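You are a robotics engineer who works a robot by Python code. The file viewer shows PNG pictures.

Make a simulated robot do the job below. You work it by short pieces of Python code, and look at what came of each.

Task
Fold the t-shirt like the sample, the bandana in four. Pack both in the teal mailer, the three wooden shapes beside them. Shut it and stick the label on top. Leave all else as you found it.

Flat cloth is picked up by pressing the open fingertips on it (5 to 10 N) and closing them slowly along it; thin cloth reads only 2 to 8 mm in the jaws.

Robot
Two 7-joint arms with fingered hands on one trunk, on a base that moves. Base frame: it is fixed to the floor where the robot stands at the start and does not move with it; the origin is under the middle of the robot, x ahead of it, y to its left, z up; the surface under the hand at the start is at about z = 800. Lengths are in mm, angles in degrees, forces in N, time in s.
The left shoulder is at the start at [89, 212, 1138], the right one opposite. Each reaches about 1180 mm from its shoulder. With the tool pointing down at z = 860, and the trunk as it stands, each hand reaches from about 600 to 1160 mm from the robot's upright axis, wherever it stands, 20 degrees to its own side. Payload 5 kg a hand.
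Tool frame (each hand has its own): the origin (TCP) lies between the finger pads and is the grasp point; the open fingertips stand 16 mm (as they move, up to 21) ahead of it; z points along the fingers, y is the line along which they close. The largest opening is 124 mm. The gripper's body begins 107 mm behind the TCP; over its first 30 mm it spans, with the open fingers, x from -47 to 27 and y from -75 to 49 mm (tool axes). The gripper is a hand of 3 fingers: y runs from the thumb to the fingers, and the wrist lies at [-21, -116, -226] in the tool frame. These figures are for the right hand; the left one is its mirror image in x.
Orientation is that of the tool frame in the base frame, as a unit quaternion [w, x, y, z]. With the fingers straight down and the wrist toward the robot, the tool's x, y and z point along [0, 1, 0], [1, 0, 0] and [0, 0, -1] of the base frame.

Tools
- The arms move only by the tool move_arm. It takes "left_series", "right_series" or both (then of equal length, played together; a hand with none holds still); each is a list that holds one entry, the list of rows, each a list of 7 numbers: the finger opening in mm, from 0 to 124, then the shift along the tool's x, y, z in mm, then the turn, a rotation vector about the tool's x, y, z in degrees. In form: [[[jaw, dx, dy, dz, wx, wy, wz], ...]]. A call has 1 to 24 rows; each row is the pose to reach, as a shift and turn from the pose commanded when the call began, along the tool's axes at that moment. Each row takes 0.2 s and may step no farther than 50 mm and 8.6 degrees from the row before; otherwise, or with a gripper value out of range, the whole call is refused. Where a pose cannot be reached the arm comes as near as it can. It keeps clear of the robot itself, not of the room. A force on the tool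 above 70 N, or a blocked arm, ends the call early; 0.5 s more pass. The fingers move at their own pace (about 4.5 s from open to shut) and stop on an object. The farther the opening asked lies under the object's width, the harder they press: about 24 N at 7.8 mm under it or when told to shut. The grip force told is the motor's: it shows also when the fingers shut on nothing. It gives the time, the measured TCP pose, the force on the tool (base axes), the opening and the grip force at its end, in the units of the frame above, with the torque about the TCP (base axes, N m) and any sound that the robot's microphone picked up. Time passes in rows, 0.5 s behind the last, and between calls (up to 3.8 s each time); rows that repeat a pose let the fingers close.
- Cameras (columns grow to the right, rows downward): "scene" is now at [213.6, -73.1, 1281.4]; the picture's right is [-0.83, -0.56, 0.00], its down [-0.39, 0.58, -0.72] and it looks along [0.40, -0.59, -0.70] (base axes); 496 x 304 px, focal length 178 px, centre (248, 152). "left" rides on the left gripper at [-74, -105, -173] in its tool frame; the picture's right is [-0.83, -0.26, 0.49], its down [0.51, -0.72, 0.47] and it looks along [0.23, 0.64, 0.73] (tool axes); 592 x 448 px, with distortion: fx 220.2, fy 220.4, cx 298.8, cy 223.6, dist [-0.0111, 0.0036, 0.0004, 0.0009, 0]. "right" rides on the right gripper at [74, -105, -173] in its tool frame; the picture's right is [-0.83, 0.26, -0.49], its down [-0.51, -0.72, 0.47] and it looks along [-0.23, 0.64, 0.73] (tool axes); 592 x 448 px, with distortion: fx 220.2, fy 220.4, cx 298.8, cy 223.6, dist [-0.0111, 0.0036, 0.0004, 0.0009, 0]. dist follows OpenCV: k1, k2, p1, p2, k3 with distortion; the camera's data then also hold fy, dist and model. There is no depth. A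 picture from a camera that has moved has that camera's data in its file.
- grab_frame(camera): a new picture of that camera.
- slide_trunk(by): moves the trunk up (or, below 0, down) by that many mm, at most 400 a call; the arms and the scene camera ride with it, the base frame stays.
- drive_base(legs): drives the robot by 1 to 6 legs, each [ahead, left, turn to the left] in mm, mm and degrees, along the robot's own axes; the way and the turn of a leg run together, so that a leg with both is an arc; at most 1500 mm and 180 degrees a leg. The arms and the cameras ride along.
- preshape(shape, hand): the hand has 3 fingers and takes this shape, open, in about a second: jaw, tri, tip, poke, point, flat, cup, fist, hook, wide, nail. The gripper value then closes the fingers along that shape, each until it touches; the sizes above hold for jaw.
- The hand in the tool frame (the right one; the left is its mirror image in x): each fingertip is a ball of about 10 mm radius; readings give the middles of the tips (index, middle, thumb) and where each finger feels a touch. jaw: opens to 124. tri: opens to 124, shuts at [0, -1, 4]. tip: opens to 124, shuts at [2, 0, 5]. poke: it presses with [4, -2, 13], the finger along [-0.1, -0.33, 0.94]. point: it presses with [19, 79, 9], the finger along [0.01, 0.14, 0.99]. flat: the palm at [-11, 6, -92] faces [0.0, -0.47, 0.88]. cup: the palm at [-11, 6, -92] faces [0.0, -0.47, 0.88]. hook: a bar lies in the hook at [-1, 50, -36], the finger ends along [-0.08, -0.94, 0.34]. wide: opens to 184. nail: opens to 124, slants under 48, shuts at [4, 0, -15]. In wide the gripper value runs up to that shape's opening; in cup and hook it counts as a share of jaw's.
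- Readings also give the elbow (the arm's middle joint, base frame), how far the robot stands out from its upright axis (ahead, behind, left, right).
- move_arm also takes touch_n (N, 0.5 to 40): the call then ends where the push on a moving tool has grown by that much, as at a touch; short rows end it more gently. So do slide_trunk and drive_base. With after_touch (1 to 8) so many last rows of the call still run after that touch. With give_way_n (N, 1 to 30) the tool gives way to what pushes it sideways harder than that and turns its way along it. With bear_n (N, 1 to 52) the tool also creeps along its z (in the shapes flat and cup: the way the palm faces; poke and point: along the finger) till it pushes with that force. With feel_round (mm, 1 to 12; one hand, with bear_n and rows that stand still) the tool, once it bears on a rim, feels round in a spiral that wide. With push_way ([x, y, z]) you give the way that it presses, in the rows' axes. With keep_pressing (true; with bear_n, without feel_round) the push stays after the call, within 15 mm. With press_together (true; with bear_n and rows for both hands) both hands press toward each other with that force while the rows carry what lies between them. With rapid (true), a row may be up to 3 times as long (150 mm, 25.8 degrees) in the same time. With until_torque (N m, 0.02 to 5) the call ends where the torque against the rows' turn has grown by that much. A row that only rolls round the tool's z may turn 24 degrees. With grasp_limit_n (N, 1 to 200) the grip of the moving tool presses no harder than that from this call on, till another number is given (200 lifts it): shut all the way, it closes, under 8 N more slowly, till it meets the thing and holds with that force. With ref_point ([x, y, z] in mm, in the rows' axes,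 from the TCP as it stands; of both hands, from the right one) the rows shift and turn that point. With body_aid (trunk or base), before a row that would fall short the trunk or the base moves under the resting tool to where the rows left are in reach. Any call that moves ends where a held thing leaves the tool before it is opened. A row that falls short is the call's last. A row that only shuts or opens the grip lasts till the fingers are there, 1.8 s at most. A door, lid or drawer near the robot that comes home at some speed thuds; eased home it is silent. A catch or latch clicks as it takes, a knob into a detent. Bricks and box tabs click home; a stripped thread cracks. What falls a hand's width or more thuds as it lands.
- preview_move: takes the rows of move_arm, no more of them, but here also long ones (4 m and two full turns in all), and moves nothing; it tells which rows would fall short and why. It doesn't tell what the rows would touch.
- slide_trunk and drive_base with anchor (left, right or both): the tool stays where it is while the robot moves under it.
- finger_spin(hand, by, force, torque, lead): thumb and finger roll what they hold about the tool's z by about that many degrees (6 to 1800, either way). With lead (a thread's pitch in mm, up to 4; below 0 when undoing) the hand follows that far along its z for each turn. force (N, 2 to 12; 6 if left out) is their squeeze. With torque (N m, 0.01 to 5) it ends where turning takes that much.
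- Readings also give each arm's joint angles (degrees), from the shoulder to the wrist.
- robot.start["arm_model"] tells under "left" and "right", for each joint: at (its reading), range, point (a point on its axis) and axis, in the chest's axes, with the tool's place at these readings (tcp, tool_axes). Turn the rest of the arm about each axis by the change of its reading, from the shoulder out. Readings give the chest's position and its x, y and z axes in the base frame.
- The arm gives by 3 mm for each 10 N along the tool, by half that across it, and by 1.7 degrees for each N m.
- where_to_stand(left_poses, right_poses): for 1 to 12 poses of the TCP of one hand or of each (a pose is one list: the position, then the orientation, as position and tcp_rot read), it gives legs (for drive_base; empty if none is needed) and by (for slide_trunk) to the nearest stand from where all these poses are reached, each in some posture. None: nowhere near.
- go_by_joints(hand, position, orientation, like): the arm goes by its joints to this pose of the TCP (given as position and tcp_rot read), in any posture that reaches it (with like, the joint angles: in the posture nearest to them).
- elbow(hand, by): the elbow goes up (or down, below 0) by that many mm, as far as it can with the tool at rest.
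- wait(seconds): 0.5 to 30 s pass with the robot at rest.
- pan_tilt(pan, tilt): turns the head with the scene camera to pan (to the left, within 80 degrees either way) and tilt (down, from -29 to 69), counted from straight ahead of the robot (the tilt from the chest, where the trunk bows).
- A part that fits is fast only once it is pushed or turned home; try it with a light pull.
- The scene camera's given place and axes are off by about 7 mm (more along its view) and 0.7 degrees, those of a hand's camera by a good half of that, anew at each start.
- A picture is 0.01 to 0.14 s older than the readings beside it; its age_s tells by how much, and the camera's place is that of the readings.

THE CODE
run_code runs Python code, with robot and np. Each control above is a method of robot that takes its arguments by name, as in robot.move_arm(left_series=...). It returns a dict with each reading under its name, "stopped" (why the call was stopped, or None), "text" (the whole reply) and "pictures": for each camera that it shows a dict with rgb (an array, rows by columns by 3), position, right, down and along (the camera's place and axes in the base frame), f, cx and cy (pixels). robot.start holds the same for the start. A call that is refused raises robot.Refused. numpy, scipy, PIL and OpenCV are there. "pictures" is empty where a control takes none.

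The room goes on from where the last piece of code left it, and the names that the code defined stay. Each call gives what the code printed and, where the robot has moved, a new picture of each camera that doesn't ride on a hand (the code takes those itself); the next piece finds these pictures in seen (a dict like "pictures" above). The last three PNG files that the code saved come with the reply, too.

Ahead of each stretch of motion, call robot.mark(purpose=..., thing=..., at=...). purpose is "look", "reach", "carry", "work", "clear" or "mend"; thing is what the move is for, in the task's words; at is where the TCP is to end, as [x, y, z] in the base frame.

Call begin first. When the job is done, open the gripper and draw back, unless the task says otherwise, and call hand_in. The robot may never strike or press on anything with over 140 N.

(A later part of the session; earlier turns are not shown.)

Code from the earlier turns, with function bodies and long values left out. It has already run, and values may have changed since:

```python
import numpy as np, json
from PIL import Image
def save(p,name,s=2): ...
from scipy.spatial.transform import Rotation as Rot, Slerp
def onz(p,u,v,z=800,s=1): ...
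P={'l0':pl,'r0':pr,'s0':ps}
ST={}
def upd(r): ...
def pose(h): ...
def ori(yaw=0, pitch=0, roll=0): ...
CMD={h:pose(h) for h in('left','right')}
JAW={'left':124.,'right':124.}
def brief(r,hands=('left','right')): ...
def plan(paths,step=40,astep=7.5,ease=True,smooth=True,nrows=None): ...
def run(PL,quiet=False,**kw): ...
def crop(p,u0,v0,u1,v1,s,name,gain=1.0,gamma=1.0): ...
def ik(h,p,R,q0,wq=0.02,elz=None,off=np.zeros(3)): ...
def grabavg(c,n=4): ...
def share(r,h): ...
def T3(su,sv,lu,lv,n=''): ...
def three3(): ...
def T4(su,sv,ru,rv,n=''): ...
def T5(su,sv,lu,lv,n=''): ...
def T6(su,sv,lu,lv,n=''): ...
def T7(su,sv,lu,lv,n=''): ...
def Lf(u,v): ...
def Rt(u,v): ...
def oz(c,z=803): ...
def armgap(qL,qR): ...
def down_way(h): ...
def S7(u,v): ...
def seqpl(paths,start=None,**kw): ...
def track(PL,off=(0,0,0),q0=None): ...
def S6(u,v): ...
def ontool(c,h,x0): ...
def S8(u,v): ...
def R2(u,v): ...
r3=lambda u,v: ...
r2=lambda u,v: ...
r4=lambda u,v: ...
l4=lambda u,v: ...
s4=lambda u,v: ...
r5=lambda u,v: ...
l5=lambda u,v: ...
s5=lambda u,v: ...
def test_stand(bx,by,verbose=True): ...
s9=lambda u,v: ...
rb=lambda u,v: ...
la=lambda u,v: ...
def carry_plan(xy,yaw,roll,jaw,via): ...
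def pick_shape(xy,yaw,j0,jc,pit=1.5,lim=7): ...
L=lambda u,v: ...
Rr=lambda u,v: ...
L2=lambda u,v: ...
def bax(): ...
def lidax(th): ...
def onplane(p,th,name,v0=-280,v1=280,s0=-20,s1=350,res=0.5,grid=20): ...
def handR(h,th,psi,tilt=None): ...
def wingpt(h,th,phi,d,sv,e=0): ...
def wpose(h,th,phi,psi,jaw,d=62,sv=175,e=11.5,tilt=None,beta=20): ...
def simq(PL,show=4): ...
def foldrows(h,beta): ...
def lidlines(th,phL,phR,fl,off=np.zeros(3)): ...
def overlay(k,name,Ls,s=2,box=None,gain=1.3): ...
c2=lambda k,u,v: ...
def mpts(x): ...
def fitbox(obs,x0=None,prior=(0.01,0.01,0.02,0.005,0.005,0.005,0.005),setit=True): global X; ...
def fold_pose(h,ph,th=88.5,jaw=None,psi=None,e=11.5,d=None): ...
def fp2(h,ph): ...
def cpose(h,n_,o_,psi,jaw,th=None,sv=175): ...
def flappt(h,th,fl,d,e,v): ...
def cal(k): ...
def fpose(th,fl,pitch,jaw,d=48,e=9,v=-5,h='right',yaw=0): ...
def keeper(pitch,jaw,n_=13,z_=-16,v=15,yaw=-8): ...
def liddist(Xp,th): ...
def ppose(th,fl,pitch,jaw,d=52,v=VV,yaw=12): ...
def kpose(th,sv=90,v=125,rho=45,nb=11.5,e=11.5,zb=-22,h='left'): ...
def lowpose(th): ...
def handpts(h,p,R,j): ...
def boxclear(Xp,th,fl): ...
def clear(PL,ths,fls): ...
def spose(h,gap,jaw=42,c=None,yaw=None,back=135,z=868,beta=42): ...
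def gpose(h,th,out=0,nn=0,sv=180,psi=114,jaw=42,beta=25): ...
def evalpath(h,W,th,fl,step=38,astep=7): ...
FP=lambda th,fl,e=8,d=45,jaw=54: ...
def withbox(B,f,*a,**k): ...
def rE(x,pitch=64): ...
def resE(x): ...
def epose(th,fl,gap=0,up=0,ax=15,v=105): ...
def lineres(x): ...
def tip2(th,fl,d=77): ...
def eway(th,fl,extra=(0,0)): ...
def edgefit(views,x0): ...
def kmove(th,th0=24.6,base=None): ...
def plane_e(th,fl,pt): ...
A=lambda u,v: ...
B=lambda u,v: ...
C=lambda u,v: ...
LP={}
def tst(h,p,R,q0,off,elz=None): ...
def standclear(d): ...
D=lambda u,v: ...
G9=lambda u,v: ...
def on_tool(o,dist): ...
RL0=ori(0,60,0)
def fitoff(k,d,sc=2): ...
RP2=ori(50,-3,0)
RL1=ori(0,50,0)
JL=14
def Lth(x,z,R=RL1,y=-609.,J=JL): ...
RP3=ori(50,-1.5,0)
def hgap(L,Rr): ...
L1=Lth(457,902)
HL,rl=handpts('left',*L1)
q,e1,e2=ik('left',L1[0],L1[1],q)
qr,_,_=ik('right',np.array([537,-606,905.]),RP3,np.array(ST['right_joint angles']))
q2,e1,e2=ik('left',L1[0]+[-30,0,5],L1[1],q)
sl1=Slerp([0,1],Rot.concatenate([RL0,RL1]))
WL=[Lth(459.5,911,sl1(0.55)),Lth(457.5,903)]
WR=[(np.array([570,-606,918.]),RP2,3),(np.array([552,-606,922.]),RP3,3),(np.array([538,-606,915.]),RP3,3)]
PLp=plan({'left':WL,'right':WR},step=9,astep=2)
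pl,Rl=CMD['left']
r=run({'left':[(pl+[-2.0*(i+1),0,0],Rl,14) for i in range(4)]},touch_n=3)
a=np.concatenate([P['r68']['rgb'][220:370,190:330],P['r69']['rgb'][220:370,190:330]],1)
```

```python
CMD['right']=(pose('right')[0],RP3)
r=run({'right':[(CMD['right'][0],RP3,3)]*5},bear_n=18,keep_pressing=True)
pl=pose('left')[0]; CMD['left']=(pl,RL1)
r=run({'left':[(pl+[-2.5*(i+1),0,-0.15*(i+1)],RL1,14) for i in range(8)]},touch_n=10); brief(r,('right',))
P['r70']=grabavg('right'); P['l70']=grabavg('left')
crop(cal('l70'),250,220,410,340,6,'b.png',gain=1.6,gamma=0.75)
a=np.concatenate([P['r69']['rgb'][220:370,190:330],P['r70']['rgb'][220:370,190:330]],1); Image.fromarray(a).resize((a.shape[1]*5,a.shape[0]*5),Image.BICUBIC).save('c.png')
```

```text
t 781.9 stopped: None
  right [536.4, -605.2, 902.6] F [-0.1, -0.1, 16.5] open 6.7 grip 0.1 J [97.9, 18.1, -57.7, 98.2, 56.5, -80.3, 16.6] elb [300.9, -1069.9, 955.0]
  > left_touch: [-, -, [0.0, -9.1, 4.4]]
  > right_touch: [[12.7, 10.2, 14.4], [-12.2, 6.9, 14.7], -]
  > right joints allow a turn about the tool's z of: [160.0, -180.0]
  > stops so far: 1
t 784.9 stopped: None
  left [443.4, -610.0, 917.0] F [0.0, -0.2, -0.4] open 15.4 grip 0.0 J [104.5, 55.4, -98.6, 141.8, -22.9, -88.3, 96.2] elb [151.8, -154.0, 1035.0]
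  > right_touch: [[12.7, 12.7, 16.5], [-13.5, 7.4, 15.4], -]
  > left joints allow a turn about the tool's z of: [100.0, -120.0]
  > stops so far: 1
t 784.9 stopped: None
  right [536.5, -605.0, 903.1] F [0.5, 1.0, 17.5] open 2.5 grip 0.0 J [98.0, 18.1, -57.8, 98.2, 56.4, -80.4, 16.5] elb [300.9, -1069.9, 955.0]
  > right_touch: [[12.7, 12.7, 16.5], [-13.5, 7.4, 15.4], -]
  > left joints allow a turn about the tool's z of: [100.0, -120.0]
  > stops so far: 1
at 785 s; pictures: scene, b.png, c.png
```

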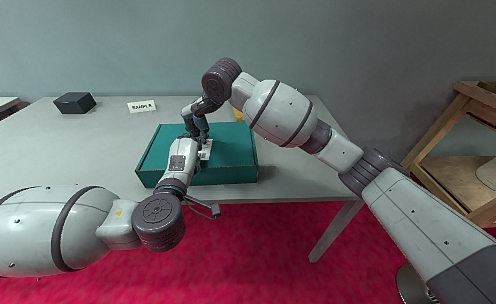

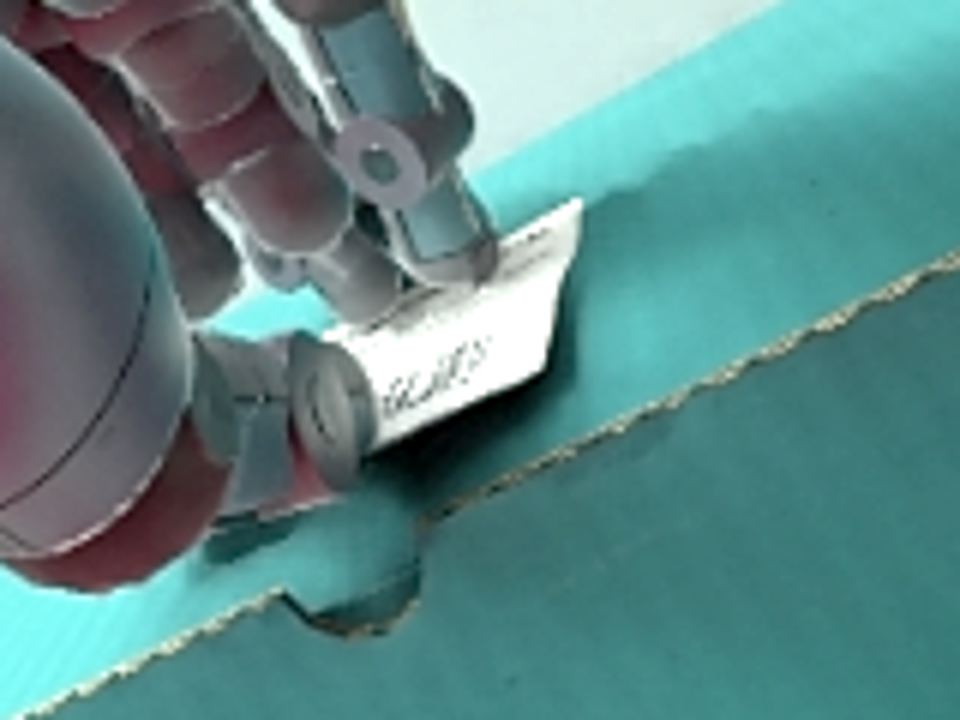

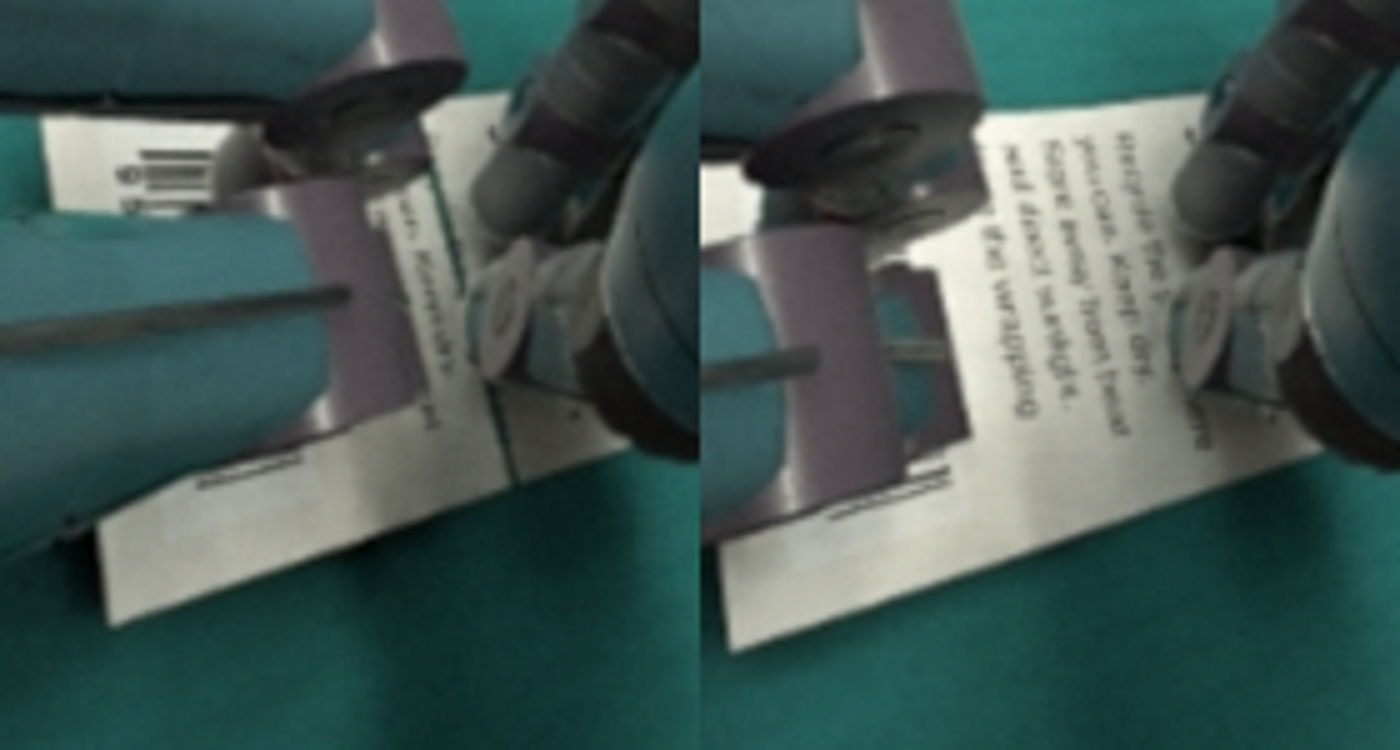

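```python
RL2=ori(-12,40,0)
pl=CMD['left'][0]
sl2=Slerp([0,1],Rot.concatenate([RL1,RL2]))
S1=Lth(500,912,RL2,y=-478.)
WL=[(pl+[0,12,20],sl2(0.1),14),(np.array([470,-540,945.]),sl2(0.6),14),S1]
PLq=plan({'left':WL},step=28,astep=5); clear(PLq,-2,90)
qL=np.array(ST['left_joint angles']); qR=np.array(ST['right_joint angles']); g=[]
for p,R,j in PLq['left']:
    qL,_,_=ik('left',p,R,qL); g.append((round(armgap(qL,qR)),hgap((p,R,j),(*pose('right'),3))[0]))
print(g)
for p in ([532,-629,903],[452,-623,900],[452,-585,900],[541,-591,903]):
    qR,e1,_=ik('right',np.array(p,float),RP3,qR); print(qR,round(e1,1),round(armgap(qL,qR)),hgap(S1,(np.array(p,float),RP3,3)))
```

```text
left box [16, 27, 30, 31, 26, 17, 12] table 102 ikerr 0.0 margin 1 maxstep 9 q [114.   76.  -96.4 130.9  -4.  -43.   91.1]
[(32, 27), (36, 31), (52, 47), (74, 48), (89, 53), (91, 64), (92, 71)]
[ 97.5  20.5 -57.1 100.1  57.6 -81.2  16.2] 0.0 111 (89, (np.int64(6), np.int64(8)), 154)
[ 94.9  22.3 -58.  112.   55.  -85.   24.7] 0.0 84 (79, (np.int64(8), np.int64(8)), 120)
[ 95.9  18.2 -59.6 109.4  53.2 -85.3  26.2] 0.0 46 (44, (np.int64(8), np.int64(8)), 90)
[ 98.6  16.2 -58.2  96.1  56.  -80.9  16.6] 0.0 84 (58, (np.int64(1), np.int64(6)), 123)
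at 785 s; pictures: none, as the robot has not moved
```

```python
S1=Lth(505,910,RL2,y=-470.)
WL=[(pl+[3,10,18],sl2(0.12),14),(np.array([478,-540,943.]),sl2(0.6),14),S1]
PLq=plan({'left':WL},step=28,astep=5)
robot.mark(purpose='reach',thing='teal mailer (steady it while the label is rubbed down)',at=[float(x) for x in S1[0]-[0,0,14]])
r=run(PLq,quiet=True)
r=run({'left':[(S1[0]-[0,0,4],RL2,14),(S1[0]-[0,0,8],RL2,14)]+[(S1[0]-[0,0,10],RL2,14)]*5},bear_n=12,push_way=down_way('left'),keep_pressing=True); brief(r,('right',))
P['r71']=grabavg('right'); P['l71']=grabavg('left'); P['s71']=grabavg('scene')
save(cal('r71'),'c.png'); save(cal('l71'),'b.png')
```

```text
t 788.9 stopped: None
  left [514.7, -472.9, 905.4] F [-3.3, 0.7, 16.0] open 12.9 grip 0.1 J [111.0, 76.0, -96.0, 129.2, -7.8, -41.6, 93.8] elb [15.0, -71.9, 1102.1]
  > left_touch: [-, -, [-4.1, -16.7, 16.4]]
  > right_touch: [[12.7, 12.2, 16.9], [-12.0, 7.9, 16.2], -]
  > left joints allow a turn about the tool's z of: [60.0, -120.0]
  > stops so far: 1
t 788.9 stopped: None
  right [536.3, -605.4, 903.7] F [3.0, -0.6, 18.0] open 1.4 grip 0.2 J [97.9, 18.1, -57.7, 98.1, 56.3, -80.2, 16.6] elb [300.9, -1069.9, 955.0]
  > left_touch: [-, -, [-4.1, -16.7, 16.4]]
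  > right_touch: [[12.7, 12.2, 16.9], [-12.0, 7.9, 16.2], -]
  > left joints allow a turn about the tool's z of: [60.0, -120.0]
  > stops so far: 1
at 789 s; pictures: scene, c.png, b.png
```

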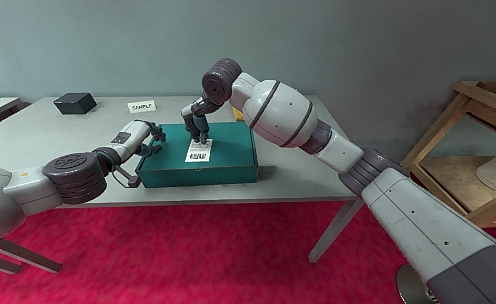

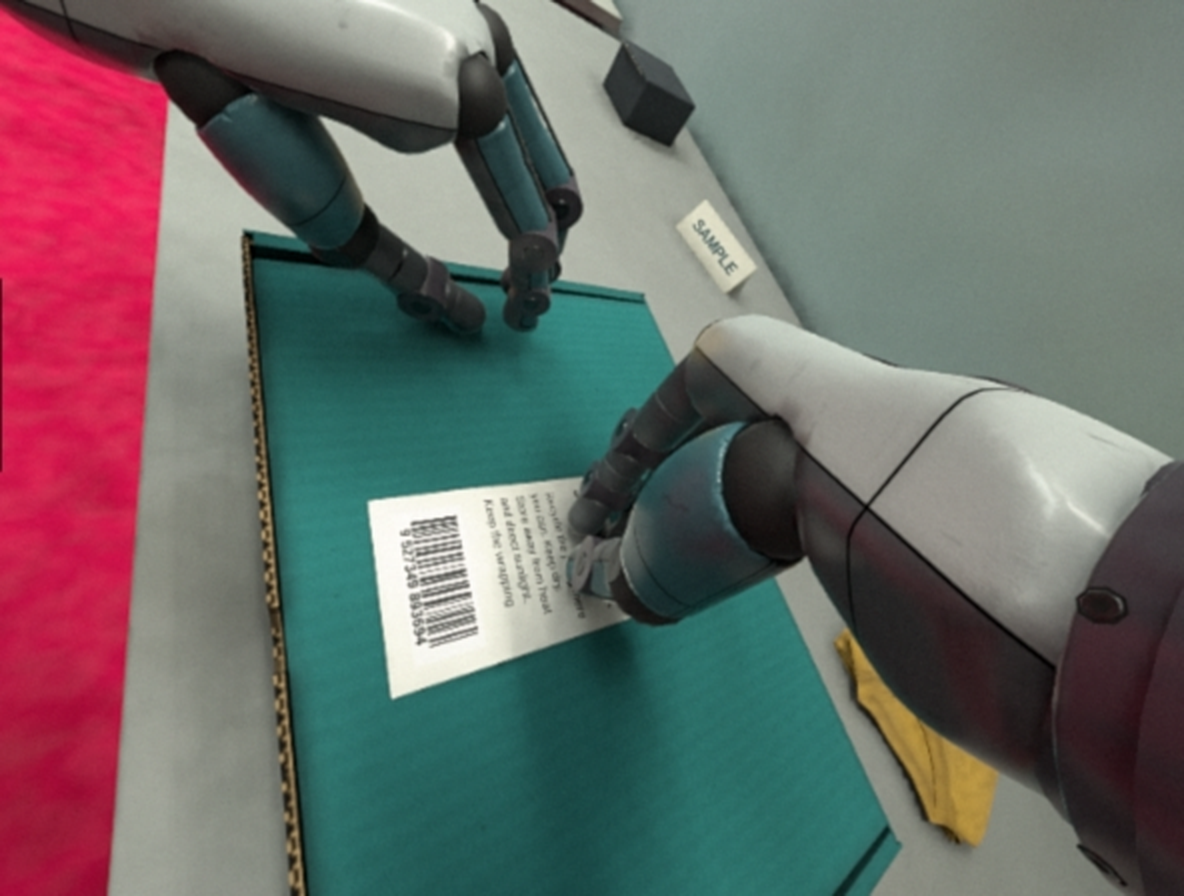

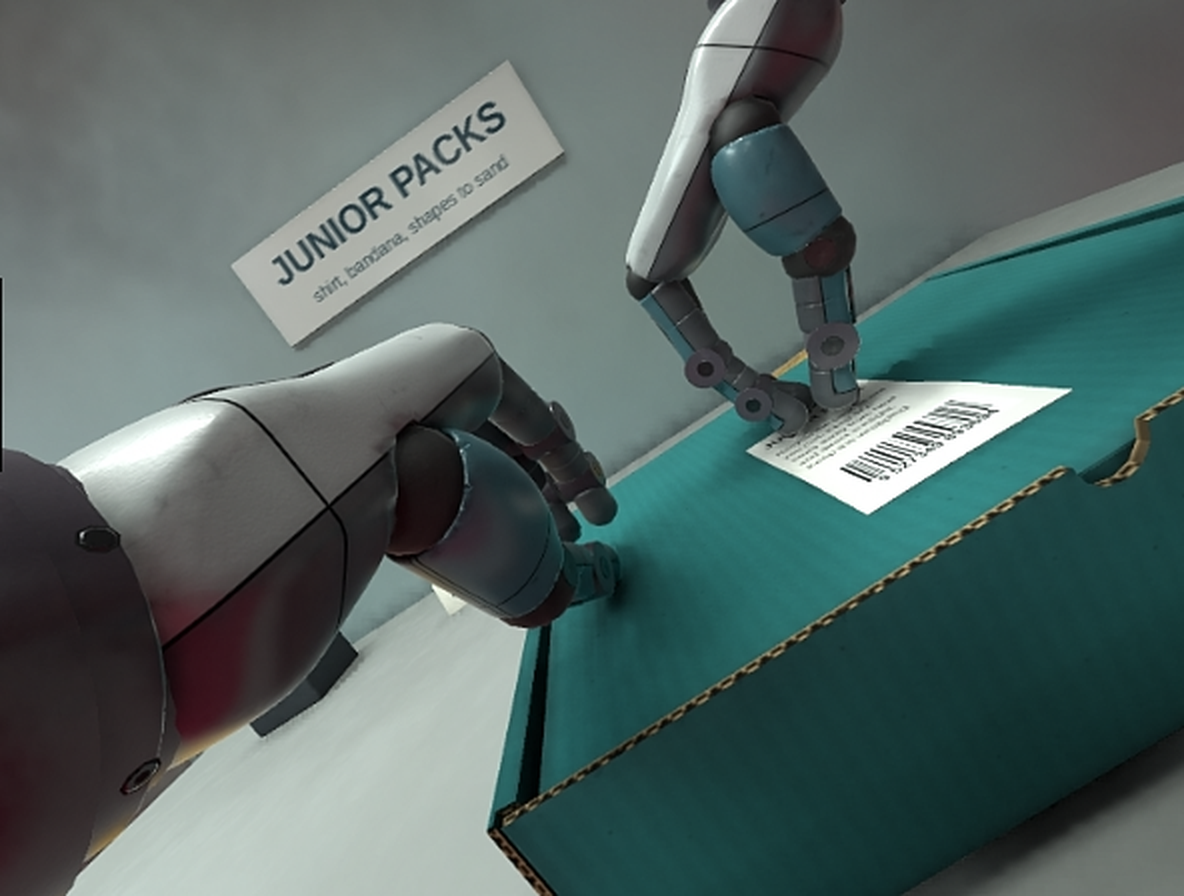

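```python
nL,nR=onz(cal('r71'),369,501,886,2),onz(cal('r71'),391,698,886,2); print(nL,nR,np.linalg.norm(nL-nR))
yc=(nL[1]+nR[1])/2; xn=(nL[0]+nR[0])/2
pr=pose('right')[0]; CMD['right']=(pr,RP3); zr=lambda x: pr[2]+1.2-(536-x)*0.033
W=[(np.array([530,-622,zr(530)]),RP3,3),(np.array([512,-627,zr(512)]),RP3,3),(np.array([xn+12,yc-24,zr(xn+12)]),RP3,3)]
PLr=plan({'right':W},step=10); print(len(PLr['right']))
robot.mark(purpose='work',thing='label (rub it down)',at=[float(x) for x in W[-1][0]])
r=run(PLr,bear_n=10,keep_pressing=True); brief(r,('left',))
P['r72']=grabavg('right'); P['l72']=grabavg('left'); P['s72']=grabavg('scene')
save(cal('r72'),'c.png'); save(cal('l72'),'b.png')
```

```text
[ 445.7 -563.1  886. ] [ 442.1 -638.8  886. ] 75.73202796694886
11
t 791.6 stopped: None
  right [457.0, -625.5, 901.3] F [2.4, 0.5, 10.1] open 3.9 grip 0.1 J [94.5, 22.4, -57.3, 111.8, 54.9, -84.7, 24.0] elb [280.9, -1103.9, 935.2]
  > left_touch: [-, -, [-4.6, -22.7, 16.3]]
  > right_touch: [[13.9, 12.0, 16.1], [-13.5, 6.9, 15.0], -]
  > right joints allow a turn about the tool's z of: [140.0, -200.0]
  > stops so far: 1
t 791.6 stopped: None
  left [517.9, -473.0, 910.0] F [4.4, -2.1, 11.7] open 16.8 grip 0.1 J [111.3, 76.0, -95.6, 129.3, -7.2, -41.7, 93.3] elb [16.0, -72.9, 1103.2]
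  > left_touch: [-, -, [-4.6, -22.7, 16.3]]
  > right_touch: [[13.9, 12.0, 16.1], [-13.5, 6.9, 15.0], -]
  > right joints allow a turn about the tool's z of: [140.0, -200.0]
  > stops so far: 1
at 792 s; pictures: scene, c.png, b.png
```

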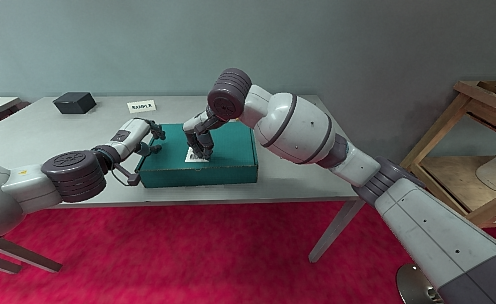

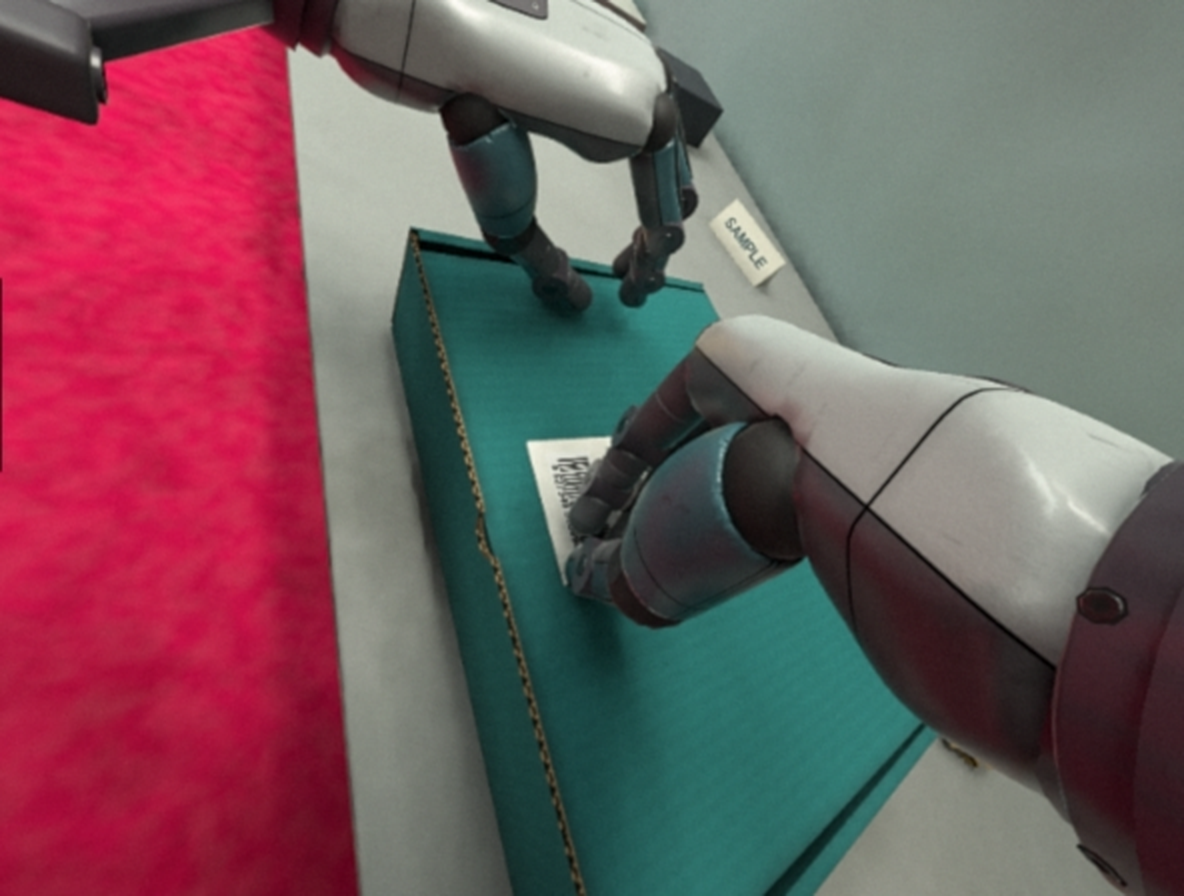

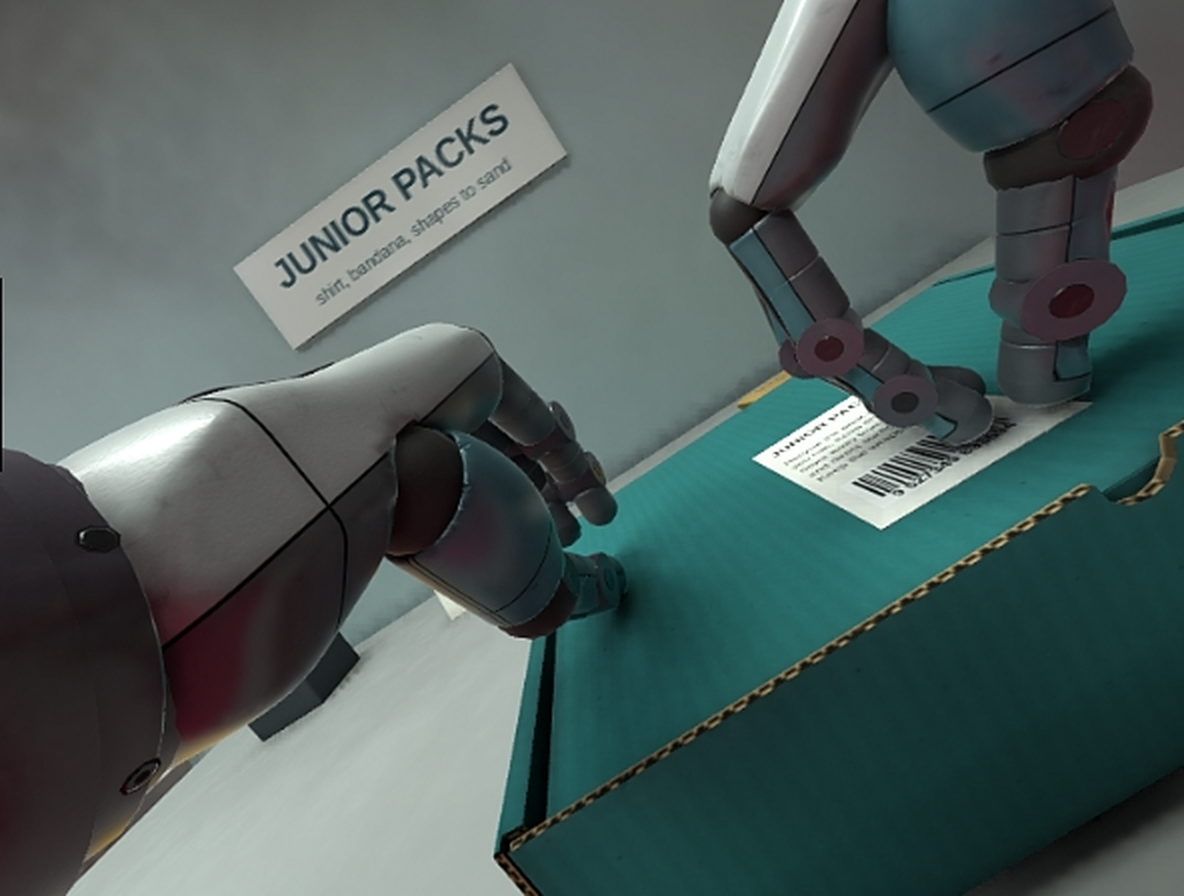

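```python
print(onz(cal('r72'),527,441,886,2))
pr=pose('right')[0]; CMD['right']=(pr,RP3); z0=pr[2]; zr=lambda x: z0+(x-457)*0.033
W=[(np.array([453,yc-12,zr(453)]),RP3,3),(np.array([453,yc+10,zr(453)]),RP3,3),(np.array([466,yc+14,zr(466)]),RP3,3),(np.array([538,yc+10,zr(538)]),RP3,3)]
PLs=plan({'right':W},step=10); print(len(PLs['right']))
robot.mark(purpose='work',thing='label (rub it down)',at=[float(x) for x in W[-1][0]])
r=run(PLs,bear_n=10); brief(r,('left',))
P['r73']=grabavg('right'); P['l73']=grabavg('left'); P['s73']=grabavg('scene')
save(cal('r73'),'c.png'); save(cal('l73'),'b.png')
print(onz(cal('r73'),369,501,886,2))
```

```text
[ 445.5 -561.9  886. ]
14
t 794.9 stopped: None
  right [535.0, -590.1, 904.2] F [-3.0, 1.3, 10.4] open 1.7 grip 0.1 J [97.6, 16.0, -57.1, 97.0, 55.5, -81.4, 16.6] elb [304.0, -1052.8, 951.0]
  > left_touch: [-, -, [-5.2, -20.3, 16.1]]
  > right_touch: [[13.2, 13.5, 16.9], [-11.1, 8.8, 15.9], -]
  > right joints allow a turn about the tool's z of: [160.0, -180.0]
  > stops so far: 1
t 794.9 stopped: None
  left [516.2, -472.9, 907.5] F [2.2, -0.9, 11.3] open 16.8 grip 0.0 J [111.0, 75.9, -95.6, 129.2, -7.5, -41.8, 93.5] elb [16.0, -72.9, 1101.8]
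  > left_touch: [-, -, [-5.2, -20.3, 16.1]]
  > right_touch: [[13.2, 13.5, 16.9], [-11.1, 8.8, 15.9], -]
  > right joints allow a turn about the tool's z of: [160.0, -180.0]
  > stops so far: 1
[ 444.2 -547.6  886. ]
at 795 s; pictures: scene, c.png, b.png
```

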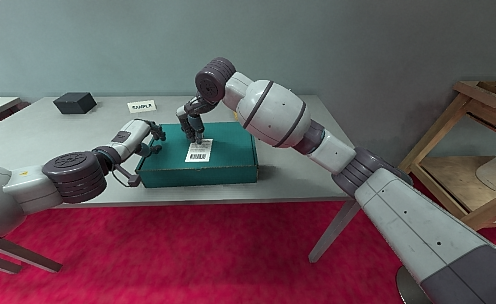

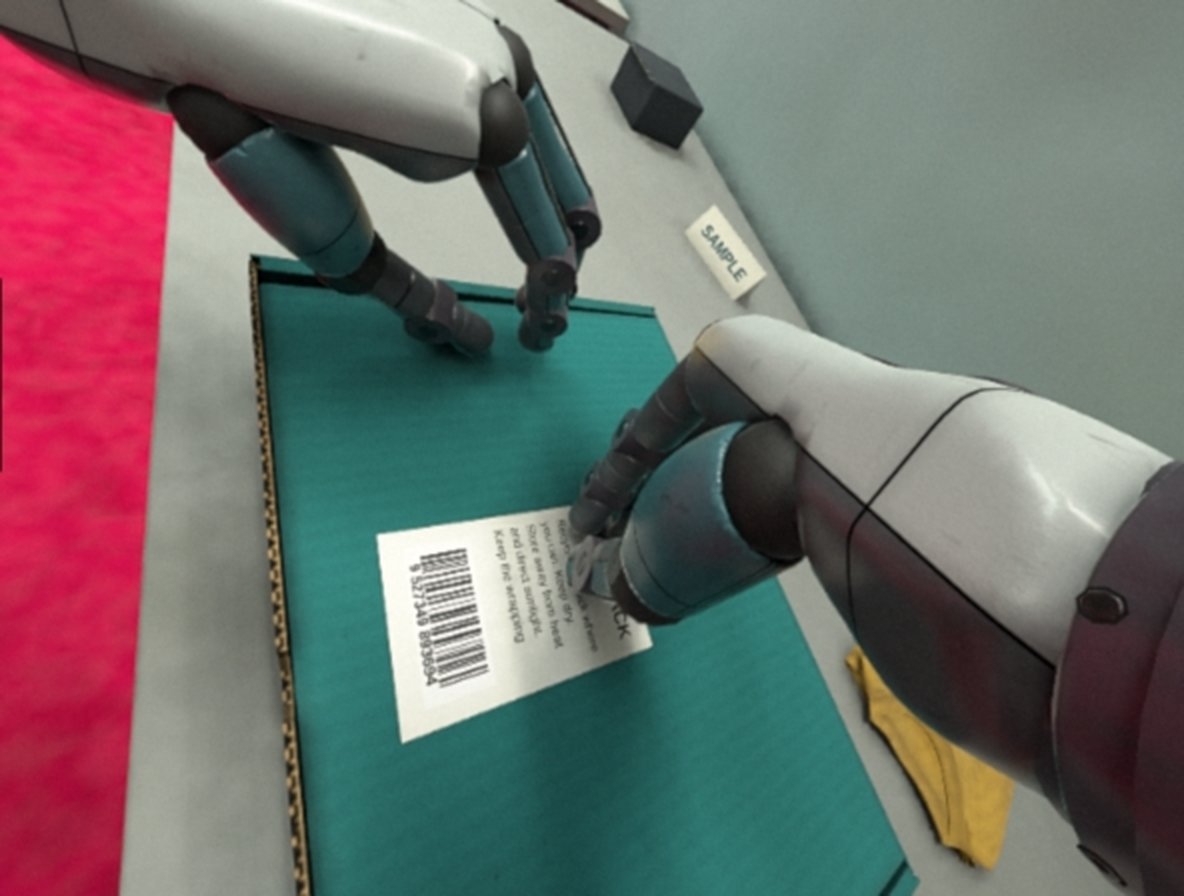

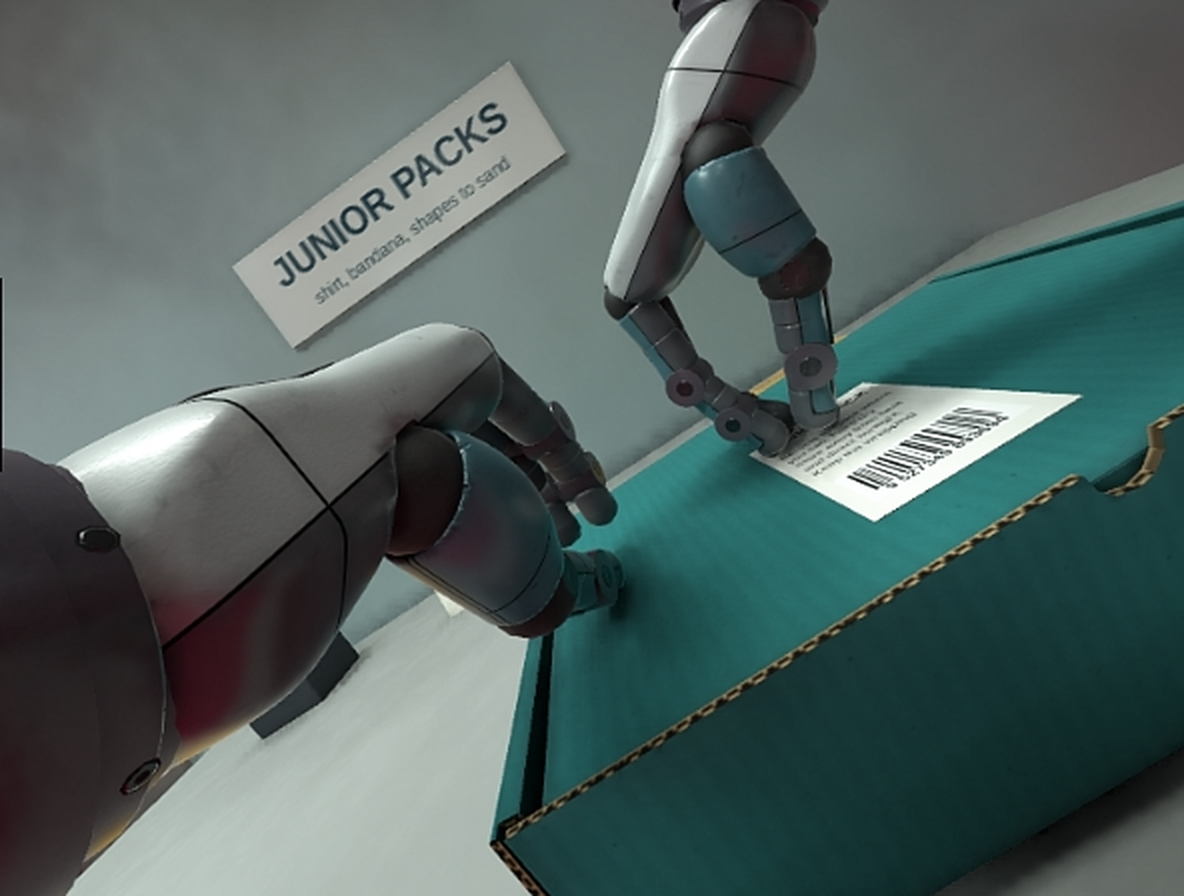

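```python
print(onz(cal('r73'),377,535,886,2),onz(cal('r73'),402,743,886,2))
CMD['right']=(pose('right')[0],RP3); CMD['left']=(pose('left')[0],RL2); JAW['left']=14; JAW['right']=3
pr=CMD['right'][0]; pl=CMD['left'][0]
WR=[(pr+[0,-2,22],RP3,3),(np.array([530,-680,985.]),RP3,45),(np.array([505,-900,1030.]),ori(42,8,0),90)]
WL=[(pl+[0,2,20],RL2,14),(np.array([505,-410,985.]),RL2,45),(np.array([480,-270,1030.]),ori(-20,40,0),90)]
PLt=plan({'left':WL,'right':WR},step=34,astep=6); clear(PLt,-2,90); print(track(PLt)[0])
robot.mark(purpose='clear',thing='teal mailer',at=[505.,-900.,1030.])
r=run(PLt)
P['r74']=grabavg('right'); P['l74']=grabavg('left'); P['s74']=grabavg('scene')
save(cal('s74'),'a.png',3); save(cal('r74'),'c.png'); save(cal('l74'),'b.png')
```

```text
[ 445.1 -562.8  886. ] [ 442.1 -638.7  886. ]
left box [7, 28, 41, 52, 65, 80, 98, 117, 138, 158, 179, 189] table 97 ikerr 0.0 margin 14 maxstep 22 q [114.   97.4 -82.8 118.   88.2 -10.5   1.9]
right box [17, 44, 61, 74, 85, 96, 106, 113, 122, 129, 137, 143] table 80 ikerr 0.0 margin 27 maxstep 4 q [ 91.6  47.8 -35.1 115.6  72.4 -81.2  10.9]
84.8930658335342
t 797.9 stopped: None
  left [481.8, -269.0, 1022.5] F [0.0, -0.3, -0.5] open 78.1 grip 0.0 J [108.5, 97.6, -78.5, 118.1, 85.7, -9.1, 4.9] elb [-156.1, -49.9, 1152.0]
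  right [507.4, -900.3, 1022.0] F [0.2, -0.1, 0.2] open 61.9 grip 0.0 J [91.1, 48.3, -35.3, 115.9, 72.2, -80.3, 10.8] elb [173.1, -1294.0, 983.0]
  > left joints allow a turn about the tool's z of: [0.0, 0.0]
  > right joints allow a turn about the tool's z of: [150.0, -180.0]
  > stops so far: 1
at 798 s; pictures: scene, a.png, c.png, b.png
```

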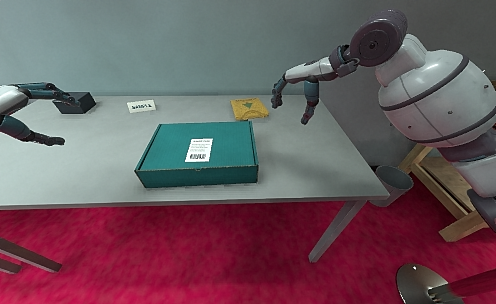

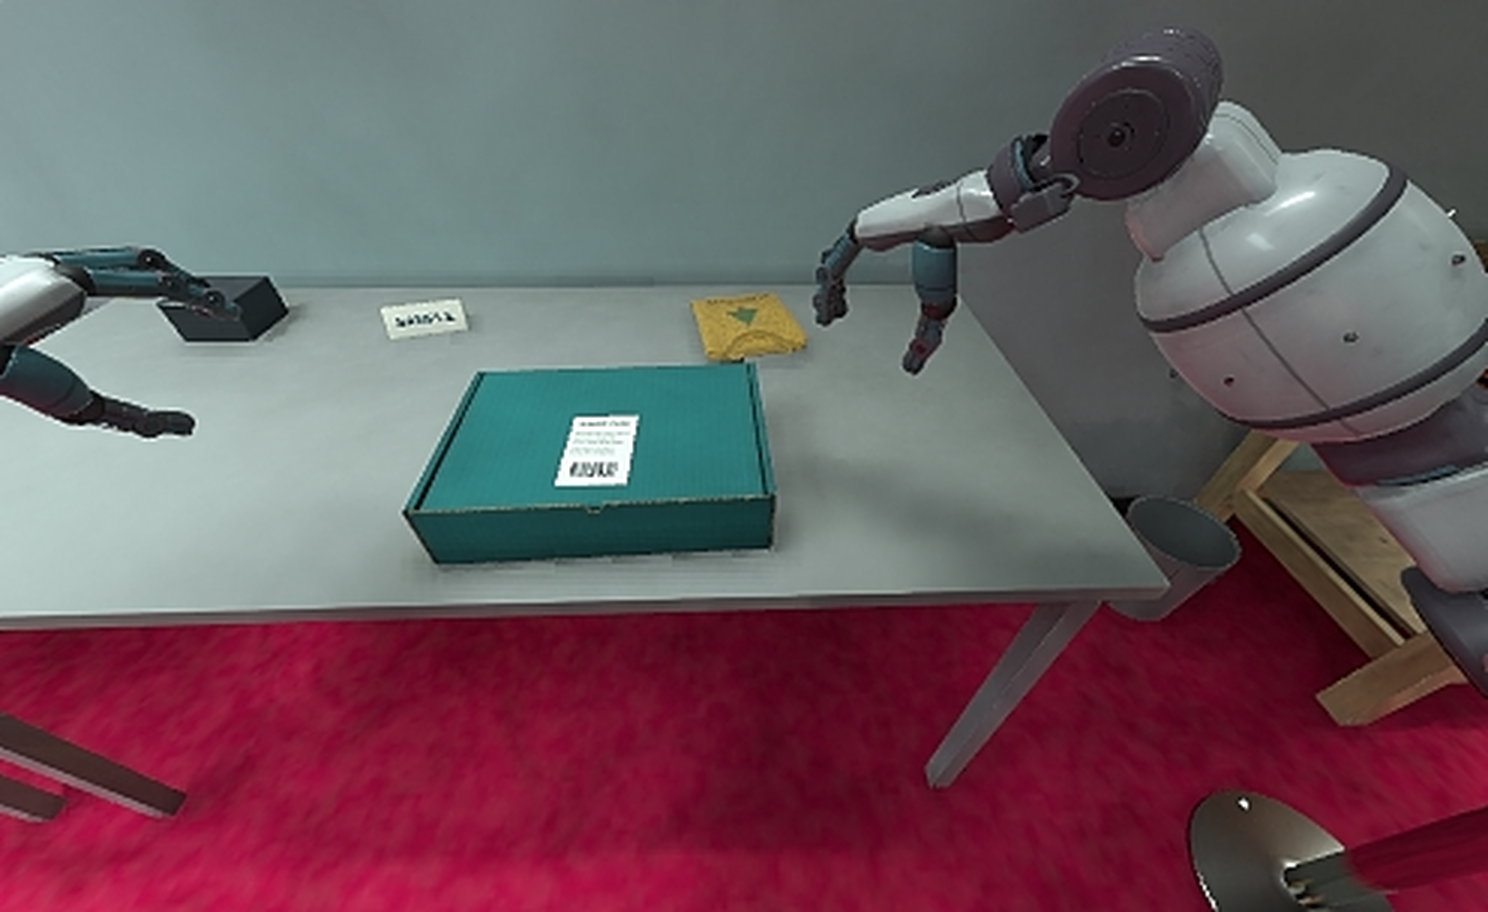

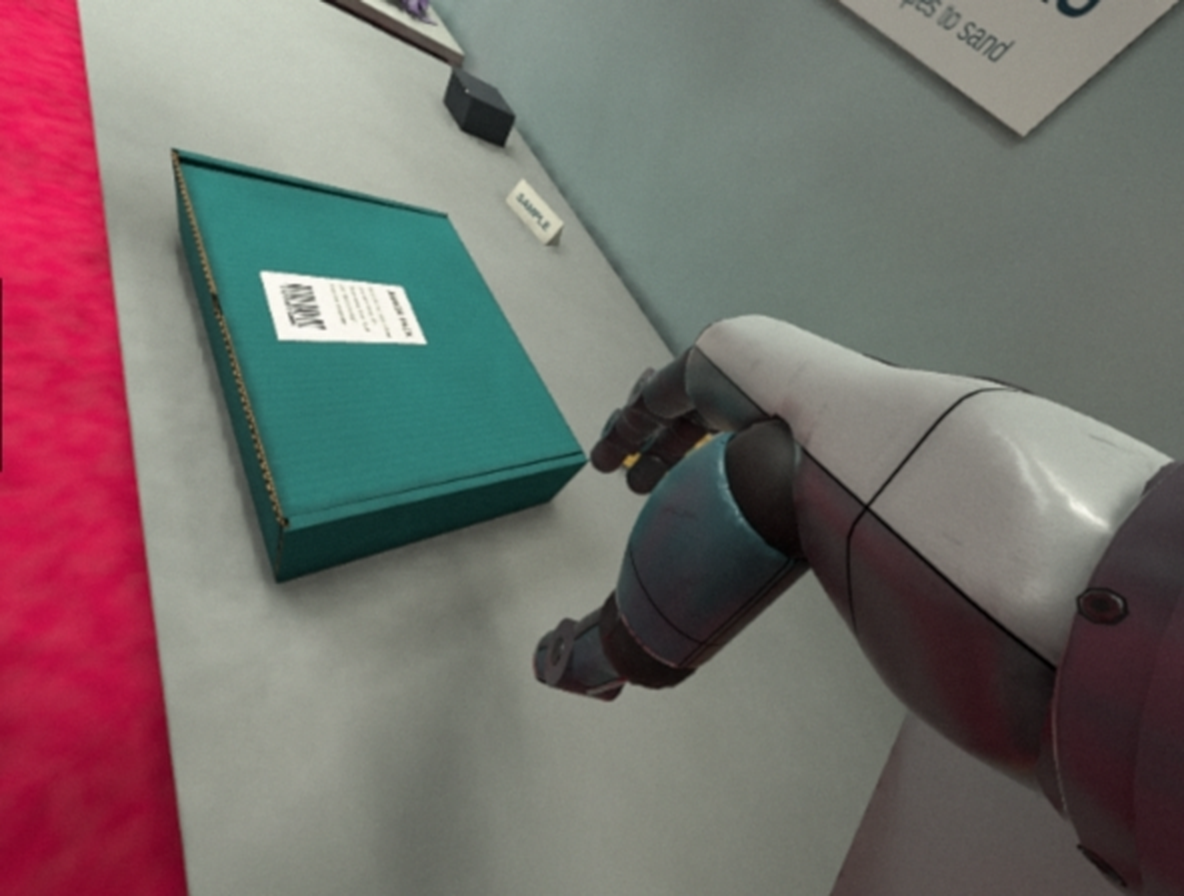

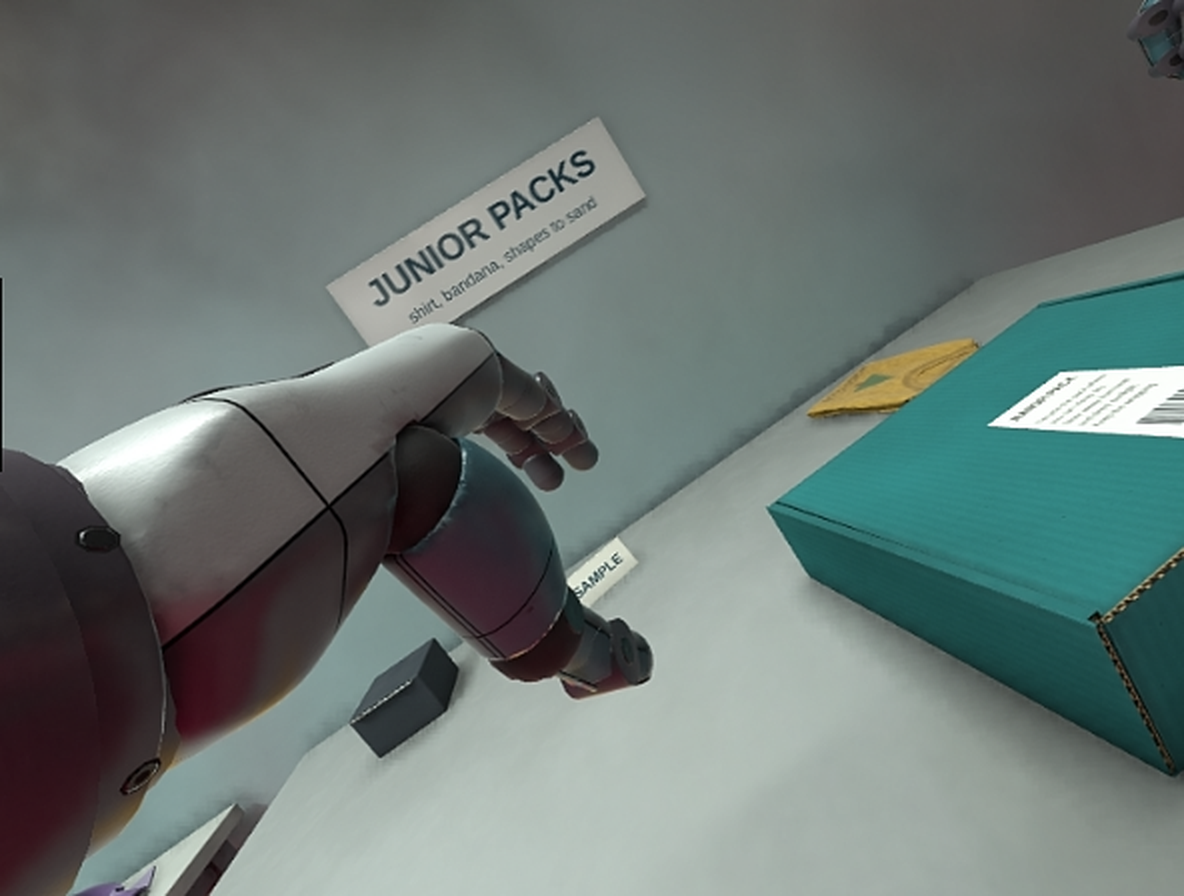

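```python
r=upd(robot.wait(seconds=3))
P['r75']=grabavg('right'); P['s75']=grabavg('scene')
print('change right cam (box area)',np.abs(P['r75']['rgb'][70:295,80:290].astype(float)-P['r74']['rgb'][70:295,80:290]).mean(),'scene',np.abs(P['s75']['rgb'][118:190,132:262].astype(float)-P['s74']['rgb'][118:190,132:262]).mean())
for nm,uv in(('nL',(261,271)),('nR',(277,340)),('fL',(403,286)),('fR',(427,345))): print(nm,onz(cal('r75'),*uv,887,2))
print('dispenser base R',onz(cal('l74'),381,757,800,2),'was',LP['baseR'])
crop(cal('r75'),75,60,305,300,5,'a.png',gain=1.3)
crop(cal('s75'),40,80,290,200,5,'b.png',gain=1.1)
print(ST['left_opening'], ST['right_opening'])
```

```text
change right cam (box area) 3.2670758377425044 scene 0.760434472934473
nL [ 448.7 -561.1  887. ]
nR [ 443.3 -639.1  887. ]
fL [ 566.8 -559.1  887. ]
fR [ 561.4 -640.6  887. ]
dispenser base R [912.2 162.4 800. ] was [924.9  60.5 797.1]
89.6 91.3
at 801 s; pictures: scene, a.png, b.png
```

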